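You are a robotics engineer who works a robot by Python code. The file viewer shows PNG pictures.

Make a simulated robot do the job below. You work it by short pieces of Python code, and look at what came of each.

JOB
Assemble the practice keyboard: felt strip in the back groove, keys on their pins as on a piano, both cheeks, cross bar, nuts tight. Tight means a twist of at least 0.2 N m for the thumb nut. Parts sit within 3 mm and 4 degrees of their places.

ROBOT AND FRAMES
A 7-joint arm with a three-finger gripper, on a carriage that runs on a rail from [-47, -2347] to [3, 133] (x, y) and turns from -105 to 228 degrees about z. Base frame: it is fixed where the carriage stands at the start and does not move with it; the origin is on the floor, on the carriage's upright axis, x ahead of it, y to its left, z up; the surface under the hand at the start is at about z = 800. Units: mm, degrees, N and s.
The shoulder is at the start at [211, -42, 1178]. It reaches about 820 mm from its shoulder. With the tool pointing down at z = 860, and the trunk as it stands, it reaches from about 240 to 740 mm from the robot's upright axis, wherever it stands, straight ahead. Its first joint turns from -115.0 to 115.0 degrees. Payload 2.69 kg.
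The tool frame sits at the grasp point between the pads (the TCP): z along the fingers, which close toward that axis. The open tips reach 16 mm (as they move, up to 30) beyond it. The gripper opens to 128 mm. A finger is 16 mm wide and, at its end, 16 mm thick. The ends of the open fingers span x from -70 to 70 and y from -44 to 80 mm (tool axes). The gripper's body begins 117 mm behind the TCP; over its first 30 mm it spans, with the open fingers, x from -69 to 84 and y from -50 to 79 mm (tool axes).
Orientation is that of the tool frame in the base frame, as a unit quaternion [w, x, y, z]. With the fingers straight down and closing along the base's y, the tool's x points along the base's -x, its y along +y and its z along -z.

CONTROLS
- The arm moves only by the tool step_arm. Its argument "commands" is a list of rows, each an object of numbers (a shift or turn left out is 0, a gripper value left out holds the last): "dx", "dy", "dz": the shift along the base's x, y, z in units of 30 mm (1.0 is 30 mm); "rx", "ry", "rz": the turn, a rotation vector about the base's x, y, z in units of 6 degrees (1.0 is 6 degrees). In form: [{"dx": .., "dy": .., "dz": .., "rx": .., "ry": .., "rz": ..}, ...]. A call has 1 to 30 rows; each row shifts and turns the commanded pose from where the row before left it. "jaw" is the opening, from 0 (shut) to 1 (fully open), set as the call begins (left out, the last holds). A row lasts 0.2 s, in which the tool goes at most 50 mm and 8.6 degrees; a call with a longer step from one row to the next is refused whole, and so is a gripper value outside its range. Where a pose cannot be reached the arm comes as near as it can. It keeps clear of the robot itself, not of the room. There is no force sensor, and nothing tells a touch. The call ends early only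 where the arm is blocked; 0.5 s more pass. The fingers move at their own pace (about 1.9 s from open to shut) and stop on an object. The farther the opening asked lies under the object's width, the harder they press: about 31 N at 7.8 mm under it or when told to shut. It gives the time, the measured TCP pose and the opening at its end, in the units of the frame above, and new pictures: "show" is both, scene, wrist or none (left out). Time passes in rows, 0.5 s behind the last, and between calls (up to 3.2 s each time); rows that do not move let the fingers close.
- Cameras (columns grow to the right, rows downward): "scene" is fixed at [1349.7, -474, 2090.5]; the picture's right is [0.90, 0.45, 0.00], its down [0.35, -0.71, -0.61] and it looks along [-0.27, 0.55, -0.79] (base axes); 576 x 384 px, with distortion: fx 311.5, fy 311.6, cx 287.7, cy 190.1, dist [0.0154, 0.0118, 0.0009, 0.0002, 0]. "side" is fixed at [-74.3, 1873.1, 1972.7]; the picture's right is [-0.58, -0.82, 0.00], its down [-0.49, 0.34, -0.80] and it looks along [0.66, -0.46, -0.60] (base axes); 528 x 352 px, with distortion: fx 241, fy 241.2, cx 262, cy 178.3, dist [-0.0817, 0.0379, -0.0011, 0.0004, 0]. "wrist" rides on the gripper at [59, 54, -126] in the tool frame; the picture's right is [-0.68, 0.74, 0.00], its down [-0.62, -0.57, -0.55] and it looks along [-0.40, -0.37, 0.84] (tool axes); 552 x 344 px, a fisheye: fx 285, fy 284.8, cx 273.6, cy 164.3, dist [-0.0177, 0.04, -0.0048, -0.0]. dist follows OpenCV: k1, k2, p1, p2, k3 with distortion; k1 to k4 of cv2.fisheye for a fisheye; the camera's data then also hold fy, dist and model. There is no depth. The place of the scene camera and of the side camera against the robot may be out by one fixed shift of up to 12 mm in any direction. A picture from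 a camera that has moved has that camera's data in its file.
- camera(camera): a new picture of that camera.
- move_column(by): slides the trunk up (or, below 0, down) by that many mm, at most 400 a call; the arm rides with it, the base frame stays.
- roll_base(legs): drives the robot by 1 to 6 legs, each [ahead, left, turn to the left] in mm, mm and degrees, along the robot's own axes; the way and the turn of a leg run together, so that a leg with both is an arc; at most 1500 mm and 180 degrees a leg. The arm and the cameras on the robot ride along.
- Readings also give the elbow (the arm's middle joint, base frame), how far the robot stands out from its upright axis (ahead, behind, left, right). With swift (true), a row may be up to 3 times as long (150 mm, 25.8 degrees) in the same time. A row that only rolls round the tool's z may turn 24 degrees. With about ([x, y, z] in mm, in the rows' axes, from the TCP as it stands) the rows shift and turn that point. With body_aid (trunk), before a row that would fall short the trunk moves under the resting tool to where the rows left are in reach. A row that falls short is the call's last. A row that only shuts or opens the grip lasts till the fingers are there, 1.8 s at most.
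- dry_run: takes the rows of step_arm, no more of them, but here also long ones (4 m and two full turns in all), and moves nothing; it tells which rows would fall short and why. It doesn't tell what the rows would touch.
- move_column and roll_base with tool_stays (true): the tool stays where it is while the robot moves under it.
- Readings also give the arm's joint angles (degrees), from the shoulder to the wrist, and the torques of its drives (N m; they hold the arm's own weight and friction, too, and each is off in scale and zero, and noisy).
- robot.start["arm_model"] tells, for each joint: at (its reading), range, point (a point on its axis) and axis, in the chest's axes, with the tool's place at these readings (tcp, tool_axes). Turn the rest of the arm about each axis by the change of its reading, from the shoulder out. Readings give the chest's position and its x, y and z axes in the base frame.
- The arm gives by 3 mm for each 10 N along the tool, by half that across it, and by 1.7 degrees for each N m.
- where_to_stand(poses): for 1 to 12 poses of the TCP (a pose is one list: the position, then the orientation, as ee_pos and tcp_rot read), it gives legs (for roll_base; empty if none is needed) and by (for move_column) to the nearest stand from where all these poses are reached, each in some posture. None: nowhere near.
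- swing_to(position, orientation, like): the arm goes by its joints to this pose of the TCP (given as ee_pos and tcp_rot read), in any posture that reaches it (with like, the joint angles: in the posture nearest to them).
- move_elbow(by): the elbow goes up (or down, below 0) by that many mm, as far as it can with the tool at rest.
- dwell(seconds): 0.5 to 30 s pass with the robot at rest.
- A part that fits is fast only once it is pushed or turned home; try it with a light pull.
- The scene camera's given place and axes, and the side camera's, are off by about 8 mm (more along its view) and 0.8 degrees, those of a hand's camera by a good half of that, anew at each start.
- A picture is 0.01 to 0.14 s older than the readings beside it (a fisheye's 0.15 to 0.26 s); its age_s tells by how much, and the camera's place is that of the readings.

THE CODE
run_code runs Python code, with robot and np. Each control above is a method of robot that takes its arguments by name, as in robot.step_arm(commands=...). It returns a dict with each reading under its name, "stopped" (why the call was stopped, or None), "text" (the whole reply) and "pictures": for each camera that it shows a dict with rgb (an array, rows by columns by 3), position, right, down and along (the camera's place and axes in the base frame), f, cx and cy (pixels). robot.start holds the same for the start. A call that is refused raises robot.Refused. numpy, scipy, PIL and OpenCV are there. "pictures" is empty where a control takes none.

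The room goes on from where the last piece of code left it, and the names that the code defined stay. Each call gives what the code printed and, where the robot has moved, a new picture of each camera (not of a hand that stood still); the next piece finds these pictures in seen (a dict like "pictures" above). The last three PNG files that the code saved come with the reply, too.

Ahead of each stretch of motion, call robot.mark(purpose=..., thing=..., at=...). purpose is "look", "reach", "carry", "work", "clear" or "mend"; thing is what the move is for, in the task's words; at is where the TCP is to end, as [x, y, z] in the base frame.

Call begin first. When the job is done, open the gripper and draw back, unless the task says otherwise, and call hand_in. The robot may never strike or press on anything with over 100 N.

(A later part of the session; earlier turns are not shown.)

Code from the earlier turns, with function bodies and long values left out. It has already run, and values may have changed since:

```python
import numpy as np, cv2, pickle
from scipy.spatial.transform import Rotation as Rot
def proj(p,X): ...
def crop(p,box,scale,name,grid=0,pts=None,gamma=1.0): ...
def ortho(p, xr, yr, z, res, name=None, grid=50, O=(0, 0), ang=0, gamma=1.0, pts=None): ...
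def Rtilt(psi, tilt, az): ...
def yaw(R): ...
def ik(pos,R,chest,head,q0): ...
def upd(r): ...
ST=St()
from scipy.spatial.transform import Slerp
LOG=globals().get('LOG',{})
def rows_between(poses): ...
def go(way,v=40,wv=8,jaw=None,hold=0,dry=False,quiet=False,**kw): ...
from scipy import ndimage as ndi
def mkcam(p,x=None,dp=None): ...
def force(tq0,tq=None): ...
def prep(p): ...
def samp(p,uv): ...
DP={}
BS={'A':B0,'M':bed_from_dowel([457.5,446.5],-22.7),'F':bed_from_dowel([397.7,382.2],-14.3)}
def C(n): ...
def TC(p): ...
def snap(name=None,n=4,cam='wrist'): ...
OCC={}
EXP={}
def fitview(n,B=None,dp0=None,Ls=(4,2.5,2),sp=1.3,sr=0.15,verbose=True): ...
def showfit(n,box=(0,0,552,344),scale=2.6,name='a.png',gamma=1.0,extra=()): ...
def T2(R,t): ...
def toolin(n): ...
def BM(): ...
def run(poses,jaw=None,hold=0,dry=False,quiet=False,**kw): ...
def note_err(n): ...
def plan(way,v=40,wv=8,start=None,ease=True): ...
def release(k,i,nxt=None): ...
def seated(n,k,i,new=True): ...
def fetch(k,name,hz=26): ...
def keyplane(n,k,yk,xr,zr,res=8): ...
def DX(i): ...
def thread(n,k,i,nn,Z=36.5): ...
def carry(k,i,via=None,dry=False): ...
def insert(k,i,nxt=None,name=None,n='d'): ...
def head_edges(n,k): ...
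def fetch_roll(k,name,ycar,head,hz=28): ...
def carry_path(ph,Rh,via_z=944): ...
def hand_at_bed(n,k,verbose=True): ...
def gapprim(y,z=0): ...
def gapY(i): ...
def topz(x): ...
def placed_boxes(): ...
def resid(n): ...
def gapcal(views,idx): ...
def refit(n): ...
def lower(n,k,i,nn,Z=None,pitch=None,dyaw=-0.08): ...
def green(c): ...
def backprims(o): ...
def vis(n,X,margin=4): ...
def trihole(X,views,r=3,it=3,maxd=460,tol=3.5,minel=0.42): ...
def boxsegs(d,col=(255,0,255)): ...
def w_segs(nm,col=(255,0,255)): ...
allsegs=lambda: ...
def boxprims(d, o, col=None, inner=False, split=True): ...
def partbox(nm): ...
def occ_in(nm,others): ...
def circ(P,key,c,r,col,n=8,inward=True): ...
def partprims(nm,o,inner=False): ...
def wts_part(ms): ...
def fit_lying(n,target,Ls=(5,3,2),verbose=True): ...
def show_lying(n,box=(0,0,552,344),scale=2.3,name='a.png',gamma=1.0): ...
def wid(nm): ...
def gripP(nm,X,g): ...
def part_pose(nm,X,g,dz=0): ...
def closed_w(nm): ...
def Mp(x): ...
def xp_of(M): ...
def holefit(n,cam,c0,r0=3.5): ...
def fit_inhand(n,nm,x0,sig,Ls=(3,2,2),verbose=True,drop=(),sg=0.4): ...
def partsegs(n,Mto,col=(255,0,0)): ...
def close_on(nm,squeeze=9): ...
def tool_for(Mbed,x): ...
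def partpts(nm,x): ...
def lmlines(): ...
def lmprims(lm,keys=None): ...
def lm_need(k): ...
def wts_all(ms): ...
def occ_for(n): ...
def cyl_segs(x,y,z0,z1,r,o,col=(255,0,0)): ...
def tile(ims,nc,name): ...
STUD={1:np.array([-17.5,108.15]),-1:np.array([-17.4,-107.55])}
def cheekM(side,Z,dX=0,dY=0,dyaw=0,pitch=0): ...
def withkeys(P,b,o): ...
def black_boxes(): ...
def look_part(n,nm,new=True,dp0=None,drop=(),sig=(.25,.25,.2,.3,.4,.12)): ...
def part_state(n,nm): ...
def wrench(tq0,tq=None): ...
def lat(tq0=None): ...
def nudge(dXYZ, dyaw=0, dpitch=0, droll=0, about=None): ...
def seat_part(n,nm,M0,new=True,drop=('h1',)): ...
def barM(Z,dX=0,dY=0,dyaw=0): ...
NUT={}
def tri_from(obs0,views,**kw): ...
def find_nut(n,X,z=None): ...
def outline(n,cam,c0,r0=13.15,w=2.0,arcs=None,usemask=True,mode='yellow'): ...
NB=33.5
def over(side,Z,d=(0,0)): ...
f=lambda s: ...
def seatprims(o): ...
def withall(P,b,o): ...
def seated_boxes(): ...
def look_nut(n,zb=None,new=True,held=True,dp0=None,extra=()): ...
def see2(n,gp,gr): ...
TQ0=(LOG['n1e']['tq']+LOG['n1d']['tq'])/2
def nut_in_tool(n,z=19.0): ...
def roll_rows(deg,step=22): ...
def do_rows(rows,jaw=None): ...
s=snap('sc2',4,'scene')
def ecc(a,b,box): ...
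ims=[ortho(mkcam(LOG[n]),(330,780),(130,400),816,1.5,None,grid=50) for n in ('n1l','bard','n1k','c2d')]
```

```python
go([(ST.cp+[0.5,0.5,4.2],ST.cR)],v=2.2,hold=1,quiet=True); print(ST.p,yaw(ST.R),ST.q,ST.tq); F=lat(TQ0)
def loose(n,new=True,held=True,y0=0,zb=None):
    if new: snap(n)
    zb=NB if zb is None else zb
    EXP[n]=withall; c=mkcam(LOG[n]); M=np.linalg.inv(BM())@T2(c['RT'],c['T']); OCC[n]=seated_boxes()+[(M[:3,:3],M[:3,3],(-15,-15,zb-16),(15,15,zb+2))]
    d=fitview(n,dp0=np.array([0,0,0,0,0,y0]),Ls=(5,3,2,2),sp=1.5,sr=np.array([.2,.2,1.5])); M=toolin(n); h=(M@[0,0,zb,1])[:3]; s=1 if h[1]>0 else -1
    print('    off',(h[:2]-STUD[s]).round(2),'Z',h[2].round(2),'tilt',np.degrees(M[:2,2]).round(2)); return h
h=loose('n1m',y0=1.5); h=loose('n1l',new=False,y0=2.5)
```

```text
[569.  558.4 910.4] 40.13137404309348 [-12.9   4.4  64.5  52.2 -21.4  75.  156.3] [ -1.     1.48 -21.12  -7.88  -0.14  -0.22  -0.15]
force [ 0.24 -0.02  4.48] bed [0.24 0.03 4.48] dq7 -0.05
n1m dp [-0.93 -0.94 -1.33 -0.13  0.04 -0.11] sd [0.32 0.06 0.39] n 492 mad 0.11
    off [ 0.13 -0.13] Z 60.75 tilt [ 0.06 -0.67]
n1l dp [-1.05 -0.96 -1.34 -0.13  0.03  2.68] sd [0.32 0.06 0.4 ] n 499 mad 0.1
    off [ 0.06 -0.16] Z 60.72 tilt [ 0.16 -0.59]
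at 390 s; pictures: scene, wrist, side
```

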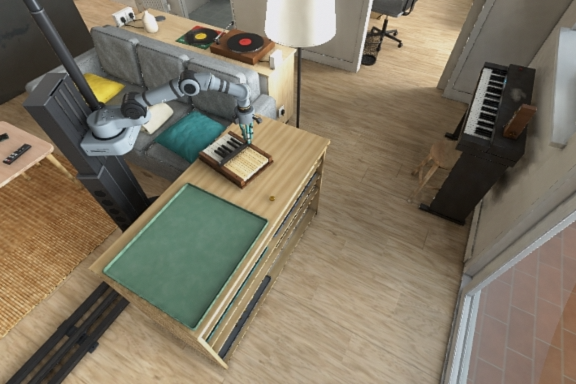

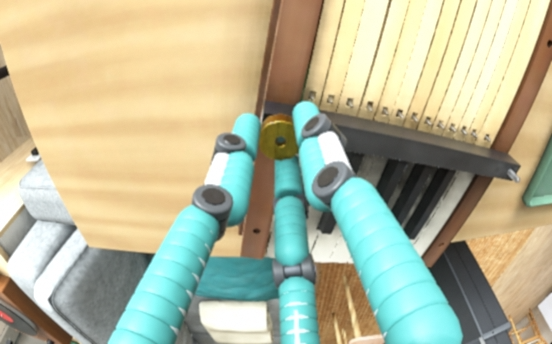

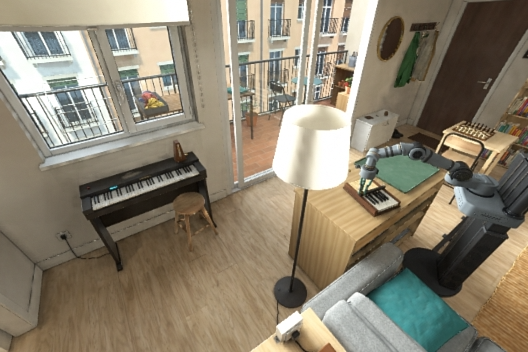

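```python
src='''
def rewind(q7=-163,jaw=33,pre=None):
    rows=([pre] if pre else [])+[dict(dx=0.)]*(0 if pre else 1)+roll_rows(ST.q[6]-q7,23.5)
    do_rows(rows,jaw/128)
def stroke(deg=None,under=None,q7=163,hold=0,step=22):
    deg=(q7-ST.q[6]) if deg is None else deg; z0=ST.p[2]
    rows=([dict(dx=0.)] if under else [])+roll_rows(-deg,step)+[dict(dx=0.)]*hold
    do_rows(rows,(26-under)/128 if under else None)
    F=force(TQ0); print('turned %.0f  dz %.1f z %.1f  q7 %.0f  twist %.2f  F'%(deg,ST.p[2]-z0,ST.p[2],ST.q[6],ST.tq[6]+0.12),F,'w',ST.w)
'''
open('lib49.py','w').write(src); exec(src)
do_rows([dict(dz=-2.0/30)]); rewind(); print(ST.p,ST.q,ST.tq,ST.w)
stroke(under=4.5,hold=1); h=loose('n1n'); nut_in_tool('n1n')
```

```text
[570.4 556.7 908.1] [   6.   -20.    66.8   46.3  -22.6   79.5 -158.9] [ -0.16   1.39 -18.54  -6.08  -0.09  -0.17  -0.17] 32.6
turned 322  dz 0.8 z 908.9  q7 160  twist 0.05  F [-0.59  0.12  5.66] w 26.5
n1n dp [-0.98  0.05 -1.35 -0.29 -0.09  0.01] sd [0.27 0.06 0.37] n 466 mad 0.1
    off [-0.45 -0.23] Z 59.4 tilt [-0.13 -0.37]
n1n hole in tool [ 0.58  0.11 19.  ] r 3.51
at 399 s; pictures: scene, wrist, side
```

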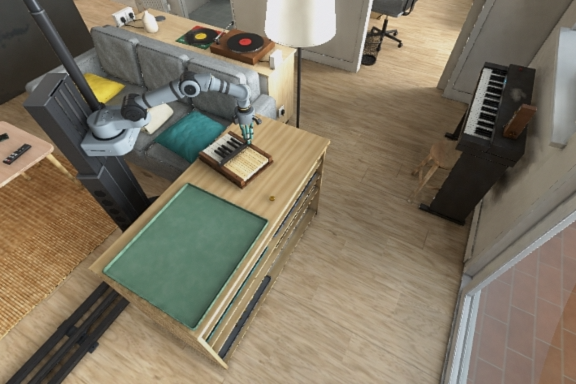

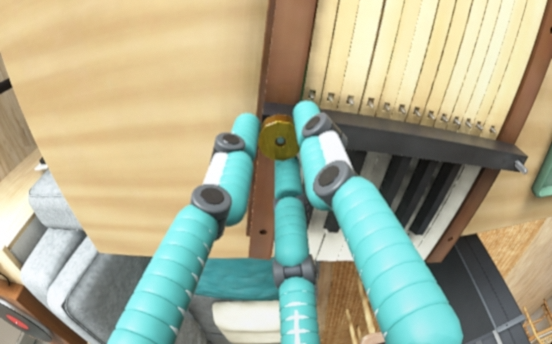

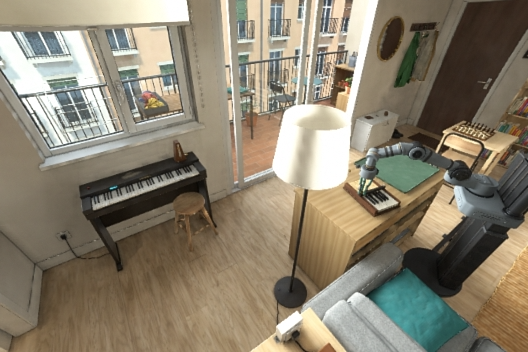

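```python
def nut_top(n,z0=19.0,verbose=True):
    p=prep(LOG[n]); c=TC(p); dirn=c['position'][:2]/np.linalg.norm(c['position'][:2]); z=z0
    for it in range(3):
        a=np.radians(np.r_[np.arange(168,190,3),np.arange(236,292,3)]); rr=np.arange(10.5,16,.05); U=np.c_[np.cos(a),np.sin(a),0*a]
        I=samp(p,proj(c,np.array([0,0,z])+U[:,None,:]*rr[None,:,None])); y=I[...,0]/(I.sum(-1)+20)-I[...,2]/(I.sum(-1)+20)
        e=rr[np.gradient(ndi.gaussian_filter1d(y,4,axis=1),axis=1).argmin(1)]; s=np.median((e-13.15)/(U[:,:2]@dirn))
        z+=s/(np.linalg.norm(c['position'][:2]+0)+13)*(z-c['position'][2])
    M=toolin(n) if 'B' in p else None
    if verbose: print(n,'nut top at tool z %.2f'%z,'reading: top %.2f'%(p['tcp'][2]-z-BS['F'][2]),'' if M is None else 'vision %.2f'%(M[2,3]-z))
    return z
for n in ('n1e','n1g','n1j','n1k','n1l','n1m','n1n'): nut_top(n)
tile([crop(LOG[n],(245,95,315,170),6,None,gamma=.7) for n in ('n1j','n1m','n1n')],3,'a.png')
```

```text
n1e nut top at tool z 19.79 reading: top 88.56 vision 89.75
n1g nut top at tool z 19.87 reading: top 81.47 vision 81.86
n1j nut top at tool z 20.10 reading: top 76.74 vision 76.63
n1k nut top at tool z 19.68 reading: top 76.67 vision 70.33
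n1l nut top at tool z 19.49 reading: top 76.76 vision 74.73
n1m nut top at tool z 20.04 reading: top 76.20 vision 74.21
n1n nut top at tool z 19.14 reading: top 75.60 vision 73.76
at 399 s; pictures: a.png
```

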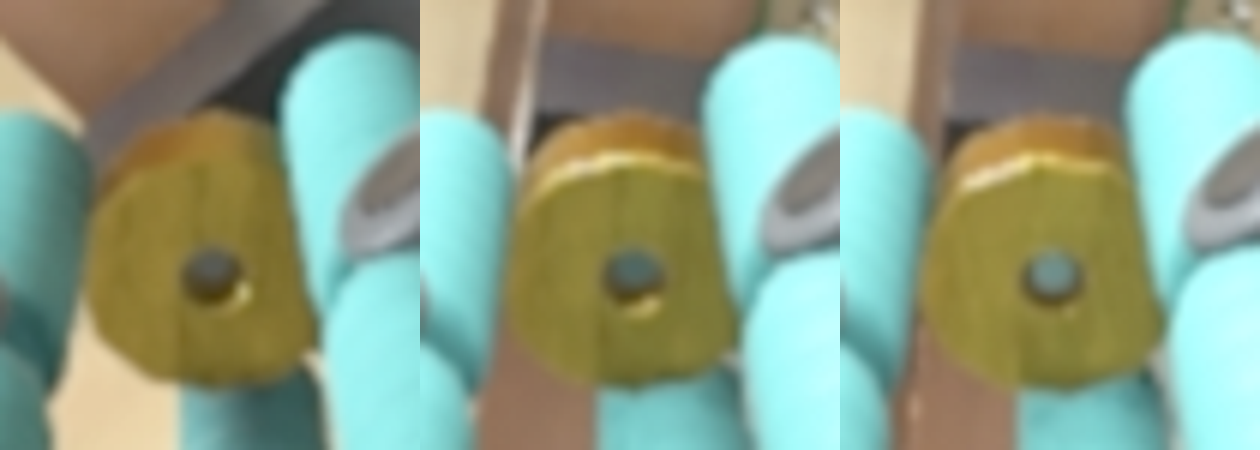

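```python
def turn_until(under,chunk=110,lim=0.16,q7=163):
    first=True
    while ST.q[6]<q7-15:
        stroke(min(chunk,q7-ST.q[6]),under if first else None); first=False
        if ST.tq[6]+0.12>lim: return True
    return False
rewind(); print(ST.p,ST.q[6],ST.tq)
hit=turn_until(4.5); print(hit)
```

```text
[568.6 557.2 910. ] -160.3 [ -0.69   1.3  -19.31  -6.19  -0.05  -0.22  -0.09]
turned 110  dz -0.3 z 909.7  q7 -50  twist 0.05  F [ 1.11 -1.16 -1.02] w 25.9
turned 110  dz 0.5 z 910.2  q7 60  twist 0.04  F [ 1.37 -2.13  1.62] w 26.4
turned 103  dz -0.3 z 909.9  q7 159  twist 0.04  F [ 1.49 -2.36  2.62] w 26.4
False
at 409 s; pictures: scene, wrist, side
```

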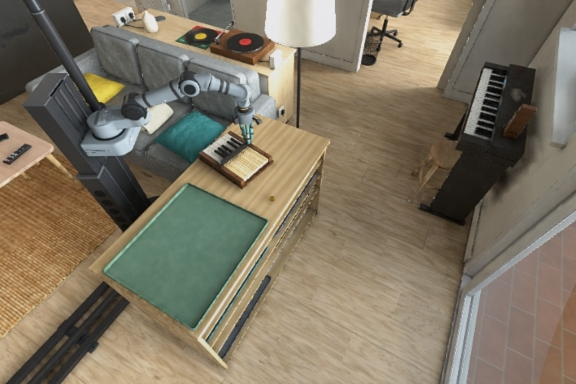

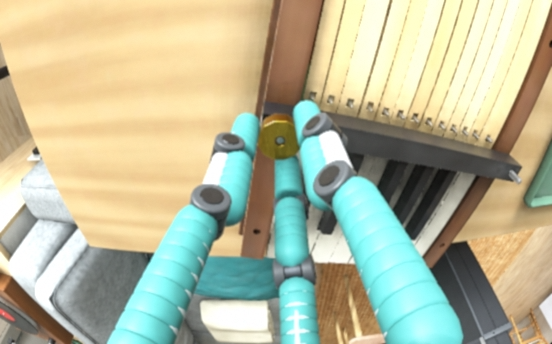

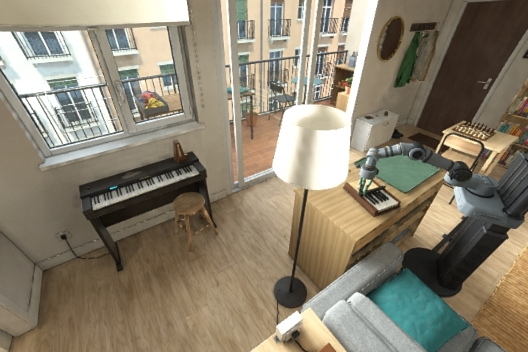

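```python
h=loose('n1o',y0=1.); nut_top('n1o')
tile([ortho(TC(LOG[n]),(-18,18),(-18,18),z,11,None,grid=10,gamma=.7) for n,z in (('n1m',20.0),('n1n',19.1),('n1o',nut_top('n1o',verbose=False)))],3,'a.png')
```

```text
n1o dp [ 0.58  0.38 -2.37 -0.54 -0.12  2.99] sd [0.17 0.05 0.22] n 530 mad 0.2
    off [-0.53 -0.88] Z 57.84 tilt [-0.11 -0.75]
n1o nut top at tool z 20.13 reading: top 75.61 vision 71.20
at 409 s; pictures: a.png
```

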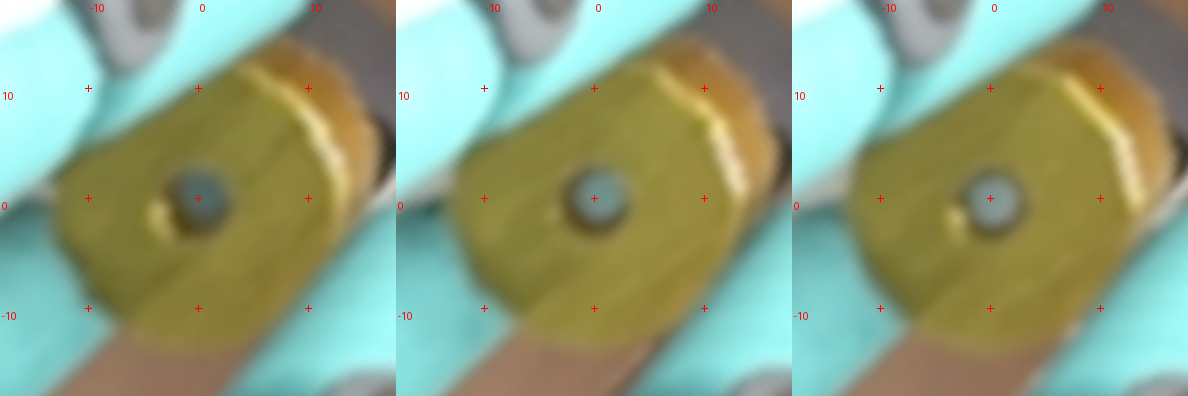

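```python
rewind(); print(ST.p,ST.q[6],ST.tq)
hit=turn_until(8,chunk=55,lim=0.15); print(hit)
```

```text
[569.  556.6 908.9] -159.2 [ -0.73   1.32 -19.23  -6.15  -0.12  -0.23  -0.1 ]
turned 55  dz -0.3 z 908.6  q7 -104  twist 0.05  F [ 1.96 -1.42 -0.31] w 26.0
turned 55  dz -0.2 z 908.4  q7 -48  twist 0.04  F [ 2.45 -1.    1.89] w 26.0
turned 55  dz 0.4 z 908.8  q7 7  twist 0.04  F [ 2.65 -1.04  2.24] w 26.0
turned 55  dz -0.1 z 908.7  q7 61  twist 0.05  F [ 1.32 -1.96  1.89] w 26.0
turned 55  dz -0.2 z 908.5  q7 114  twist 0.04  F [ 3.4  -0.89  2.06] w 26.0
turned 49  dz -0.1 z 908.4  q7 161  twist 0.04  F [ 1.05 -0.31  2.56] w 26.0
False
at 421 s; pictures: scene, wrist, side
```

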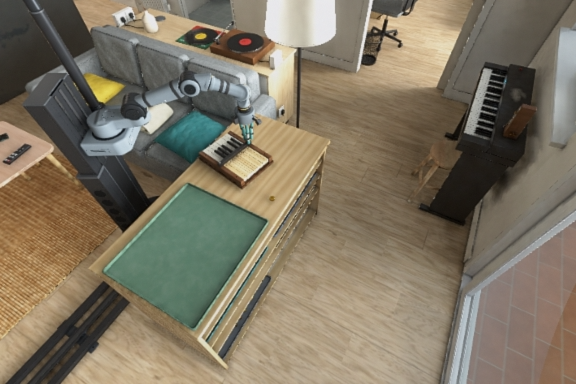

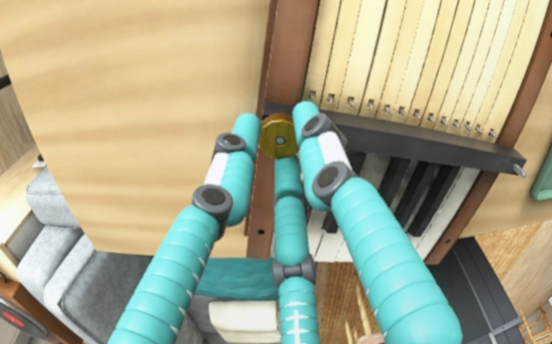

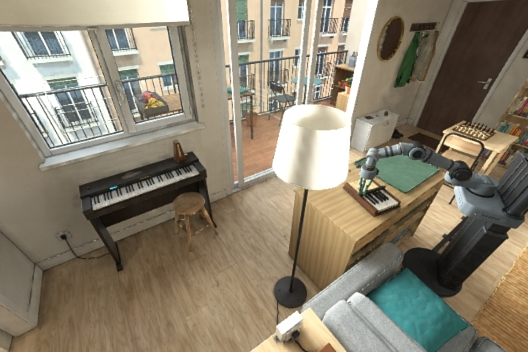

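```python
h=loose('n1p',y0=1.); nut_top('n1p')
tile([ortho(TC(LOG[n]),(-8,8),(-8,8),nut_top(n,verbose=False),18,None,grid=4,gamma=.8) for n in ('n1m','n1n','n1o','n1p')],4,'a.png')
s2=snap('sd3',4,'side'); s=snap('sc3',4,'scene')
```

```text
n1p dp [-1.84  0.53 -2.46 -0.43 -0.12  2.41] sd [0.15 0.05 0.21] n 516 mad 0.19
    off [-0.77 -0.59] Z 58.03 tilt [-0.09 -0.52]
n1p nut top at tool z 21.00 reading: top 73.24 vision 70.53
at 421 s; pictures: a.png
```

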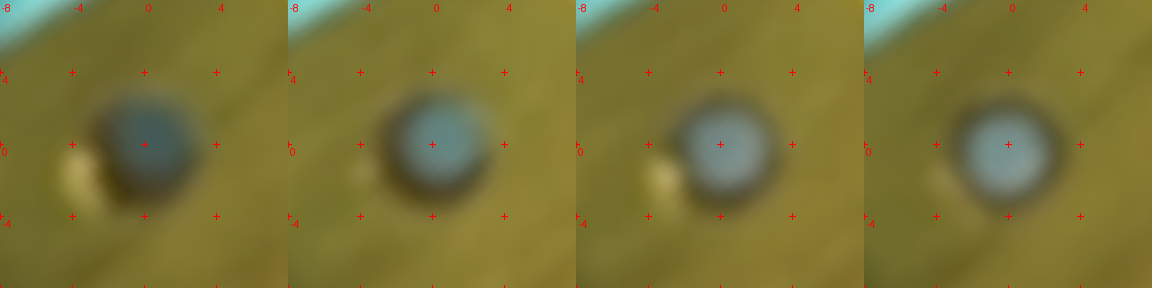

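```python
rewind(); print(ST.p,ST.q[6],ST.tq)
hit=turn_until(8,chunk=65,lim=0.13); print(hit)
```

```text
[568.6 557.  910.5] -159.5 [ -0.91   1.56 -19.24  -6.09  -0.09  -0.16  -0.17]
turned 65  dz -0.3 z 910.2  q7 -94  twist 0.03  F [ 0.34 -2.64 -1.84] w 25.9
turned 65  dz 0.9 z 911.1  q7 -29  twist 0.04  F [ 2.27 -0.84 -0.32] w 25.9
turned 65  dz -0.1 z 911.0  q7 35  twist 0.45  F [ 1.65 -1.27  2.23] w 25.9
True
at 429 s; pictures: scene, wrist, side
```

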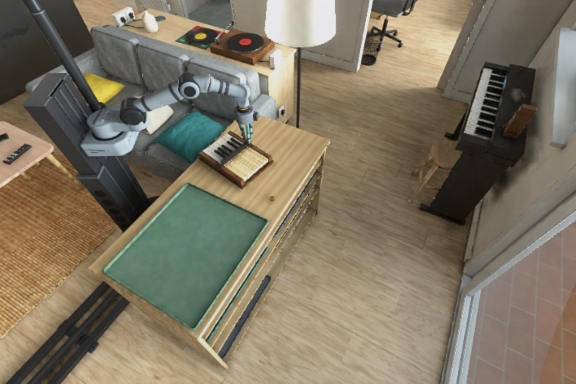

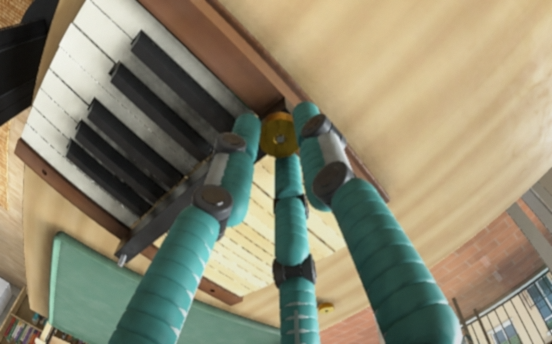

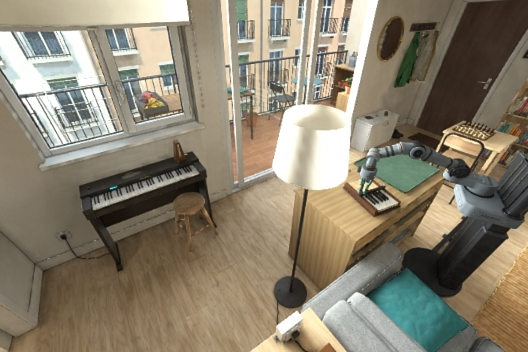

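```python
r=upd(robot.dwell(seconds=0.5)); print(ST.tq,ST.q[6],'twist',ST.tq[6]+0.12, 'lag',yaw(ST.R)-yaw(ST.cR))
h=loose('n1q'); nut_top('n1q')
# tilted two-finger pinch for the far nut
N2=NUT['n2'].copy(); az=np.degrees(np.arctan2(N2[1]-124.3,N2[0]+1.8)); print(N2,az)
def pinch_pose(c,tilt,az,zt=25.5,flip=False):
    # the single finger is the far (upper) one: tool +y leans outward; c = nut's middle
    R=Rtilt(az+90,tilt,az); return c-R@np.array([0,-12.2,zt]),R
for cz in (1000,1060,1100,1168):
    out=[]
    for tilt in (24,28,32,36,40):
        p_,R_=pinch_pose(N2-[0,0,7.2],tilt,az); q,e=ik(p_,R_,[1.8,123.9,cz],28.7,np.array([0,10,70,30,-20,50,60.])); out.append('%d: q4 %d q6 %d q7 %d e %.1f'%(tilt,q[3],q[5],q[6],e))
    print(cz,out)
```

```text
[  0.39   3.38 -20.14  -7.31  -0.53  -0.64   0.17] 35.3 twist 0.29000000000000004 lag 0.39924399869371996
n1q dp [ 0.7   0.56 -1.   -0.29  0.18 -0.02] sd [0.21 0.14 0.31] n 226 mad 0.29
    off [0.88 0.96] Z 60.77 tilt [ 0.12 -0.1 ]
n1q nut top at tool z 22.43 reading: top 74.41 vision 71.84
[854.79 313.5  813.21] 12.455412508383638
1000 ['24: q4 15 q6 75 q7 67 e 21.3', '28: q4 15 q6 72 q7 68 e 6.0', '32: q4 33 q6 55 q7 67 e 0.0', '36: q4 43 q6 43 q7 65 e 0.0', '40: q4 48 q6 34 q7 60 e 0.0']
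1060 ['24: q4 15 q6 68 q7 69 e 16.7', '28: q4 15 q6 65 q7 70 e 1.6', '32: q4 35 q6 46 q7 68 e 0.0', '36: q4 43 q6 35 q7 64 e 0.0', '40: q4 41 q6 31 q7 57 e 0.0']
1100 ['24: q4 15 q6 63 q7 71 e 16.3', '28: q4 15 q6 59 q7 72 e 1.6', '32: q4 34 q6 42 q7 68 e 0.0', '36: q4 40 q6 32 q7 63 e 0.0', '40: q4 34 q6 31 q7 56 e 0.0']
1168 ['24: q4 15 q6 53 q7 74 e 21.1', '28: q4 15 q6 50 q7 75 e 7.0', '32: q4 27 q6 37 q7 71 e 0.0', '36: q4 32 q6 29 q7 64 e 0.0', '40: q4 22 q6 30 q7 57 e 0.0']
at 429 s; pictures: scene, wrist, side
```

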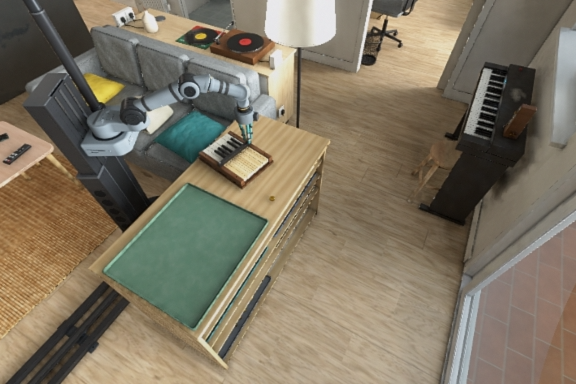

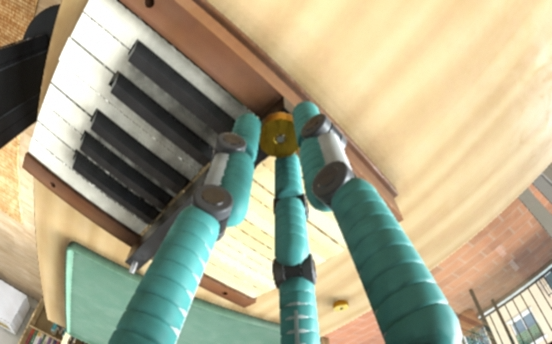

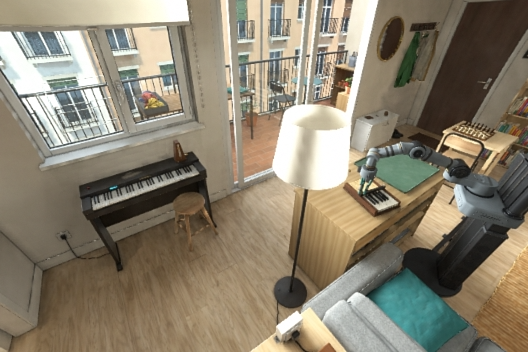

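```python
def nip(deg):
    do_rows([dict(rz=-deg/12)]*2+[dict(dx=0.)]*2); t=ST.tq[6]+0.12; print('nip',deg,'twist %.2f lag %.2f q7 %.1f w %.1f'%(t,(yaw(ST.R)-yaw(ST.cR)+180)%360-180,ST.q[6],ST.w)); return t
for j in range(3):
    if nip(10)>0.42: break
snap('n1r'); tile([ortho(TC(LOG[n]),(-18,18),(-18,18),22.4,14,None,grid=10,gamma=.6) for n in ('n1q','n1r')],2,'a.png')
```

```text
nip 10 twist 0.55 lag 0.97 q7 44.2 w 25.9
at 430 s; pictures: scene, wrist, side, a.png
```

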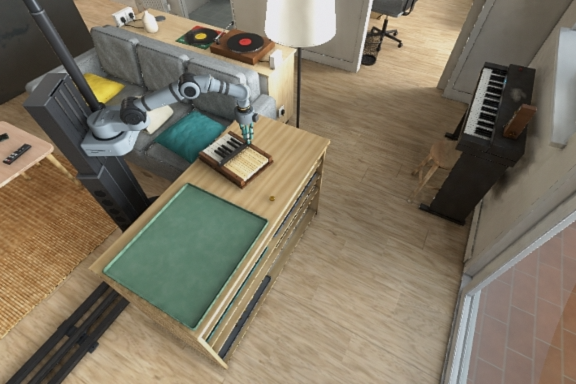

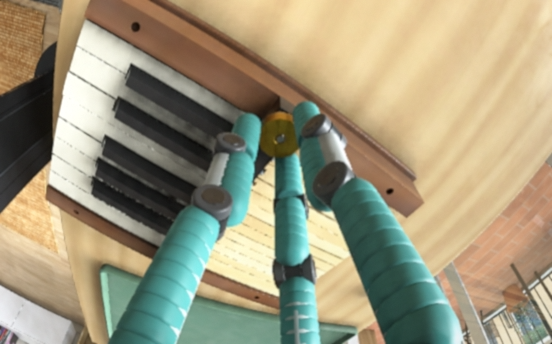

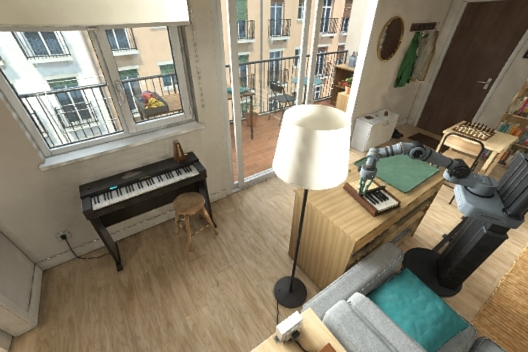

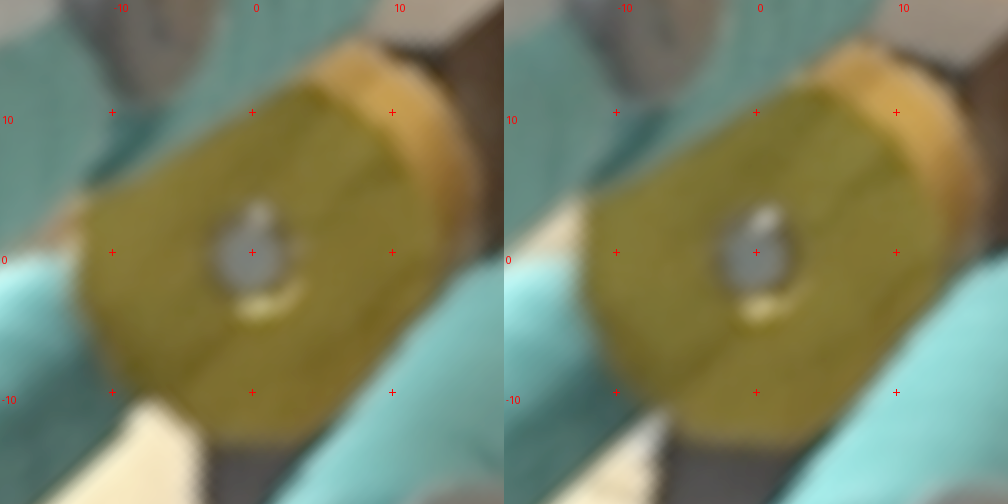

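```python
def pinch_pose(xy,zt,tilt,az,hc=10.3):
    R=Rtilt(az+90,tilt,az); return np.r_[xy,zt+hc]-R@np.array([0,-12.15,31.1-5.5]),R
ZT=798.6; TILT=32.5
pp,Rp=pinch_pose(N2[:2],ZT,TILT,az); ph=pp-Rp[:,2]*32; print(pp,ph)
p0=ST.cp; R0=ST.cR; sl=Slerp([0,1],Rot.from_matrix([R0,Rp])); f=lambda s:sl(s).as_matrix()
way=[(p0+[0,0,22],R0,12),(np.array([690,440,925.]),f(.45)),(ph-Rp[:,2]*25+[0,0,10],f(.97)),(ph,Rp,14)]
ps=plan(way,40,8.4); t=robot.dry_run(commands=rows_between(ps+[(pp,Rp)])[:30])['text']; print(len(ps),t); assert 'every row' in t
robot.mark(purpose='clear',thing='thumb nut',at=(p0+[0,0,22]).tolist())
upd(robot.step_arm(commands=[dict(dx=0.)],jaw=41/128))
robot.mark(purpose='reach',thing='second thumb nut',at=pp.tolist())
run(ps,hold=1); snap('n2a'); DP['n2a']=np.zeros(6)
h=find_nut('n2a',N2); o_=outline('n2a',C('n2a'),h); print(o_); note_err('n2a')
ortho(C('n2a'),(-40,40),(-40,40),h[2],9,'a.png',grid=10,O=h[:2])
```

```text
[851.36 312.74 837.02] [834.57 309.04 864.01]
16 every row is in reach
t 434.6 p [835.1, 307.4, 865.5] yaw 102.24 z-axis [30.15  6.23] w 40.6 stop None
   q [19.3, -2.0, 72.4, 56.8, -4.4, 21.0, 83.1] tq [-1.44, 1.85, -19.71, -7.05, -0.17, -1.03, -0.16] base [-1.8, 124.3, 28.7] chest z 1166.8
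   reading-cmd [ 0.53 -1.64  1.49] [-0.35 -0.08 -0.21]
n2a hole [855.52 314.98 813.21] r 3.25 sd 0.18
(array([854.9 , 314.66, 813.21]), np.float64(13.023984353688297), np.float64(0.15902466161059614), np.int64(63))
  seen-cmd [ 0.73 -0.1   1.19 -0.11 -0.17 -0.3 ]
at 435 s; pictures: scene, wrist, side, a.png
```

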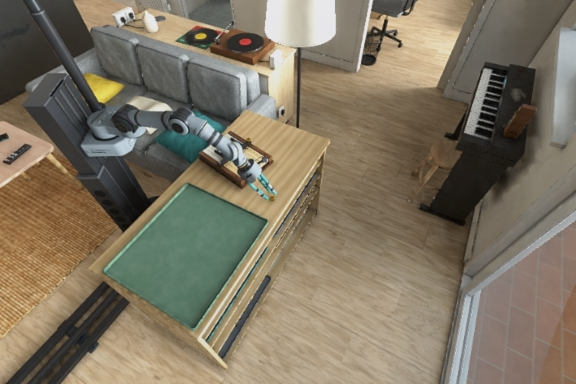

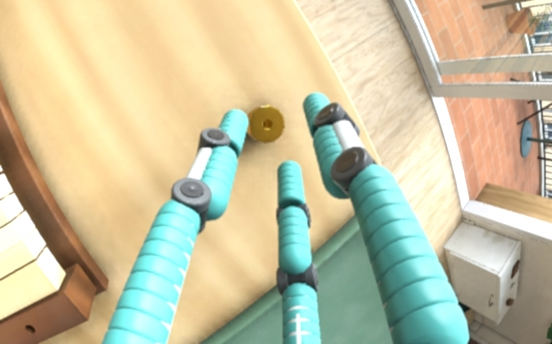

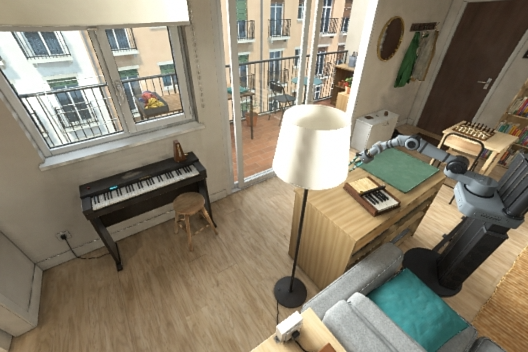

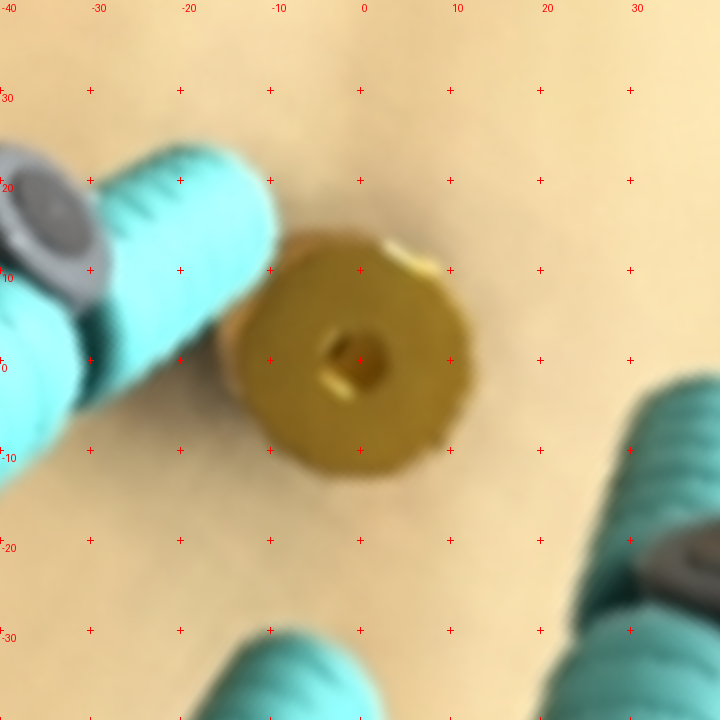

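```python
import re,ast
def src(name):
    out=None
    for i in ['']+list(range(2,50)):
        fn=f'lib{i}.py'
        t=open(fn).read()
        try: tr=ast.parse(t)
        except Exception: continue
        for nd in tr.body:
            if isinstance(nd,ast.FunctionDef) and nd.name==name: out=(fn,ast.get_source_segment(t,nd))
    return out
for f in ['go','run','plan','do_rows','force','stroke','rewind','roll_rows','roll_to','look_nut','outline','snap','note_err','resync','Rtilt','Rdown','nudge','fitview','crop','ortho','reach_ok','ik']:
    s=src(f); print(f,s[0] if s else None); print(s[1] if s else '')
```

```text
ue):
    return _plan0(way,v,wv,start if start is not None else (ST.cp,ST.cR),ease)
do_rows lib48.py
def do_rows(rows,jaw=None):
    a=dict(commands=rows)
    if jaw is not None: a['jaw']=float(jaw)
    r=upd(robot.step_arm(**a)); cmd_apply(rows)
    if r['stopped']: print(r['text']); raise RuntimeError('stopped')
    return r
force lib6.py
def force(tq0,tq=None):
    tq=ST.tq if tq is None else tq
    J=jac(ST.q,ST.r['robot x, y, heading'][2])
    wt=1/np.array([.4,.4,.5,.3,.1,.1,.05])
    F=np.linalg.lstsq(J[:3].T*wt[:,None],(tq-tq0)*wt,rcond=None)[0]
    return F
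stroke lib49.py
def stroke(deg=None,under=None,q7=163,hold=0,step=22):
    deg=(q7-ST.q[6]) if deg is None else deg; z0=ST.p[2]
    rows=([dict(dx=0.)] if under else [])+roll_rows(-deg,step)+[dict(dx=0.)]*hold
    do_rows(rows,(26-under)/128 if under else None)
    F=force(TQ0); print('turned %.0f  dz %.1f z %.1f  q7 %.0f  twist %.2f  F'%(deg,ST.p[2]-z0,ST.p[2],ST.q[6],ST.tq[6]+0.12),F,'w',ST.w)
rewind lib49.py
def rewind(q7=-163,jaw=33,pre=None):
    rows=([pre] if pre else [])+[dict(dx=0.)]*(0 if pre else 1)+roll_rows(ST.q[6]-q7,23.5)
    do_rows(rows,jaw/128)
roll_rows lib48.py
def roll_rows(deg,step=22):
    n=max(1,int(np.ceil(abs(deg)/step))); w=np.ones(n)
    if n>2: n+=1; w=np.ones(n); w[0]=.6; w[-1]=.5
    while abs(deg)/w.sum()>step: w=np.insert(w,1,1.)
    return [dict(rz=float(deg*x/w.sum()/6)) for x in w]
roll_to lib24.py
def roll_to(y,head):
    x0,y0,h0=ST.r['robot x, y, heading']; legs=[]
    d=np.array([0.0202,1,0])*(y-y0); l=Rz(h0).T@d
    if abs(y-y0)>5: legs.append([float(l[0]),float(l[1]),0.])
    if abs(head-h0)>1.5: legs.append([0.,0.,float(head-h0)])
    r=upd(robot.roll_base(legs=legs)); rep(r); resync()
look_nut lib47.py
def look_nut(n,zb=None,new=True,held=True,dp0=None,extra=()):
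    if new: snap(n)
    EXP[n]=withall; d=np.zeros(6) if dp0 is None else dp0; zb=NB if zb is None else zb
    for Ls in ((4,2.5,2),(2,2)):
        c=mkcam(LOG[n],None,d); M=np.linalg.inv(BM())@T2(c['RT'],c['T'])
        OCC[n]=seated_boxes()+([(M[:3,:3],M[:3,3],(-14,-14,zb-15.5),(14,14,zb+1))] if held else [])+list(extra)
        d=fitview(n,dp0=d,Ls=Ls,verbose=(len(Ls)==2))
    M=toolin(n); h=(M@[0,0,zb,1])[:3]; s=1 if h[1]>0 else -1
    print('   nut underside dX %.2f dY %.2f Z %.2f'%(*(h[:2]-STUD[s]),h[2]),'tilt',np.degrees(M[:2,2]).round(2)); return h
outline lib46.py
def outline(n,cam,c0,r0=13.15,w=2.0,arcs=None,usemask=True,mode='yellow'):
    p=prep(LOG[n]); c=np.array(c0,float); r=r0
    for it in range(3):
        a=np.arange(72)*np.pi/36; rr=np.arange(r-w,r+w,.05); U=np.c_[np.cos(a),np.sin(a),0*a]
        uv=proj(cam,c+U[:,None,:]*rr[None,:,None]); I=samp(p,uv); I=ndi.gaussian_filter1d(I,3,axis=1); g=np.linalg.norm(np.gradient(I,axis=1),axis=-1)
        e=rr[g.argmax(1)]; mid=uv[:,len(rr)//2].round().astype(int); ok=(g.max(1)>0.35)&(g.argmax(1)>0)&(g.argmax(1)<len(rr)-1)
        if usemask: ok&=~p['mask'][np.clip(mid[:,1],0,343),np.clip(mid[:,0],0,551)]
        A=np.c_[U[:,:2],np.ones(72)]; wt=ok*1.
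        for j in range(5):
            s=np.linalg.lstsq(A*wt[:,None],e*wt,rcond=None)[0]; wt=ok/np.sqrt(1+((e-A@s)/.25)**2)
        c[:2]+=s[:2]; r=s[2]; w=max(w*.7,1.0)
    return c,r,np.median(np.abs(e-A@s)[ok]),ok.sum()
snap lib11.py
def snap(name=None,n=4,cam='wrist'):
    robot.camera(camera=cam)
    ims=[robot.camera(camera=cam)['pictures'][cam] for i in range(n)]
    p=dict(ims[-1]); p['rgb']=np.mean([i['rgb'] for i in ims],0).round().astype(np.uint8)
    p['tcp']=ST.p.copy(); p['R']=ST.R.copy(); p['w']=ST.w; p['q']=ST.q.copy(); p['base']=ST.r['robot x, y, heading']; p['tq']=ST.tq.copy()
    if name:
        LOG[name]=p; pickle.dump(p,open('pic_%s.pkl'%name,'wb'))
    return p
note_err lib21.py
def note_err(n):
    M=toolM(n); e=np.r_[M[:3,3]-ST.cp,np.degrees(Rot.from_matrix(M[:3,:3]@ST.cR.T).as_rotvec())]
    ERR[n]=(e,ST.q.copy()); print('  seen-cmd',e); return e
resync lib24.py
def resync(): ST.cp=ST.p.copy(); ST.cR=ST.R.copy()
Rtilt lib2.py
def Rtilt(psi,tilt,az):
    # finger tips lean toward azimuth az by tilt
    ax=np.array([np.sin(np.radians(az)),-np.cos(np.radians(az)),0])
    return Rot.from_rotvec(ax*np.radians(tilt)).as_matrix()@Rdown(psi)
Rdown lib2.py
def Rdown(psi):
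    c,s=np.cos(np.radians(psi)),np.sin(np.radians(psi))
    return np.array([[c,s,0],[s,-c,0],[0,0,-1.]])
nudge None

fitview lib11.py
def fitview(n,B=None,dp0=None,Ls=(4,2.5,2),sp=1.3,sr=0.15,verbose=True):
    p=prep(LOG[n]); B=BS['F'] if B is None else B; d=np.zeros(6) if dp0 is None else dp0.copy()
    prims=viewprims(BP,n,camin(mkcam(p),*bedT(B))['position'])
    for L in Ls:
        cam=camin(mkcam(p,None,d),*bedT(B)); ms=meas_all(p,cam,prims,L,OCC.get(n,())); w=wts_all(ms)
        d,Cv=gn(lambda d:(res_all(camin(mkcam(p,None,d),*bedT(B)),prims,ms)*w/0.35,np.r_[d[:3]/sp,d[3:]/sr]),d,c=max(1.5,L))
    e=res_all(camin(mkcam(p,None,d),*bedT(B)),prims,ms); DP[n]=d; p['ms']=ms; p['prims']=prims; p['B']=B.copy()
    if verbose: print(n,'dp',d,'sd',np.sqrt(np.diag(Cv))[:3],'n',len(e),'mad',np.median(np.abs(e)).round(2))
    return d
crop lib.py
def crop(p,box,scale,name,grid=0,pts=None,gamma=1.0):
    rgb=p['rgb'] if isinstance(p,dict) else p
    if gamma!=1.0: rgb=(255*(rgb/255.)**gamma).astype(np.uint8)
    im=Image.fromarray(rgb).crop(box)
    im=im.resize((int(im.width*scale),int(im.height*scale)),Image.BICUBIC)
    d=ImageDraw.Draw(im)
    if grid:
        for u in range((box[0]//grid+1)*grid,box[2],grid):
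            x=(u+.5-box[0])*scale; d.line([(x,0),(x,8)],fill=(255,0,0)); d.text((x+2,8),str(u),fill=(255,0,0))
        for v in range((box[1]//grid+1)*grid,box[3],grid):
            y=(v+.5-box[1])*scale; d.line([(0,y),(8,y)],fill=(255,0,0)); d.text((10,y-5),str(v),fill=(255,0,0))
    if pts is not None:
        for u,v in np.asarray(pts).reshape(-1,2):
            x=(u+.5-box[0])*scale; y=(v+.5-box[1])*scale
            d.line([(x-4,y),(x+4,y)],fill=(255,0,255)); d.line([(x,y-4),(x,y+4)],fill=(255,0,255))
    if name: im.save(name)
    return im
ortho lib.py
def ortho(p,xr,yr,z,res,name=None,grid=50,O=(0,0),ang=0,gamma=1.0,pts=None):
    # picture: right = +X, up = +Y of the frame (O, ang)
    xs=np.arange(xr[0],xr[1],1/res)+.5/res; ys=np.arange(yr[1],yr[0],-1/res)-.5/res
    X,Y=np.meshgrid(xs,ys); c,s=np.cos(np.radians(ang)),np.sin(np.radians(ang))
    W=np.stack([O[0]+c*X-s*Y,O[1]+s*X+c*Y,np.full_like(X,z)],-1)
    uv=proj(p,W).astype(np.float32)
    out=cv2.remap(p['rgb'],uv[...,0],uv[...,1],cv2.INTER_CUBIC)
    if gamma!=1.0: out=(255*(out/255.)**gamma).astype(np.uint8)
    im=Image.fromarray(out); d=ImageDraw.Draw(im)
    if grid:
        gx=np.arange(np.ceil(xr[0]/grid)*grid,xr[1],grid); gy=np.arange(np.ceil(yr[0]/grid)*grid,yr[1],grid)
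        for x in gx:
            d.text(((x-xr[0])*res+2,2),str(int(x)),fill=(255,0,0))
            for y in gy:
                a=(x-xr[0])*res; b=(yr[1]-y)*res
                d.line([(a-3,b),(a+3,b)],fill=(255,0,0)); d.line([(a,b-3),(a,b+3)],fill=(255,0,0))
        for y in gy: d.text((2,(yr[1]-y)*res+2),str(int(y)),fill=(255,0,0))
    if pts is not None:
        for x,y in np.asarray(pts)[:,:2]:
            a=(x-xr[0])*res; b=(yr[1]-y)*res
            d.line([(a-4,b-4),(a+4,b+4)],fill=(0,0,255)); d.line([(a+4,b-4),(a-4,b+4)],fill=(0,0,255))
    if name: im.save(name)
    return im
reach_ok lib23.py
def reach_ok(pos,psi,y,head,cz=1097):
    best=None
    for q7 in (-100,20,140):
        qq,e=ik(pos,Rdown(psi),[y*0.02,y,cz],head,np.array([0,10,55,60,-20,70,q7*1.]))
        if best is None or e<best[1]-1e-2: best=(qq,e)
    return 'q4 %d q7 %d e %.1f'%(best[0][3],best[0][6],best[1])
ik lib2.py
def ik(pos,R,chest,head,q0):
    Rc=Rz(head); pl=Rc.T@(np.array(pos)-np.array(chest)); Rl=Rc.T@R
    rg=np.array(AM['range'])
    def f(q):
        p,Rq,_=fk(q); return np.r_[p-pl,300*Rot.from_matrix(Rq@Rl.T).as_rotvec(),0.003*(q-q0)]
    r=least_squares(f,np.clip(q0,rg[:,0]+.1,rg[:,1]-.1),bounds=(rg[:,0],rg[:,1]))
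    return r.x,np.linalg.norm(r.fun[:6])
at 435 s; pictures: none, as the robot has not moved
```

```python
from PIL import Image
for cam in ['wrist','scene','side']:
    r=robot.camera(camera=cam); im=Image.fromarray(r['pictures'][cam]['rgb']); im=im.resize((im.width*2,im.height*2),Image.LANCZOS); im.save(f'cur_{cam}.png')
print(r['text'])
```

```text
taken
at 435 s; pictures: cur_wrist.png, cur_scene.png, cur_side.png
```

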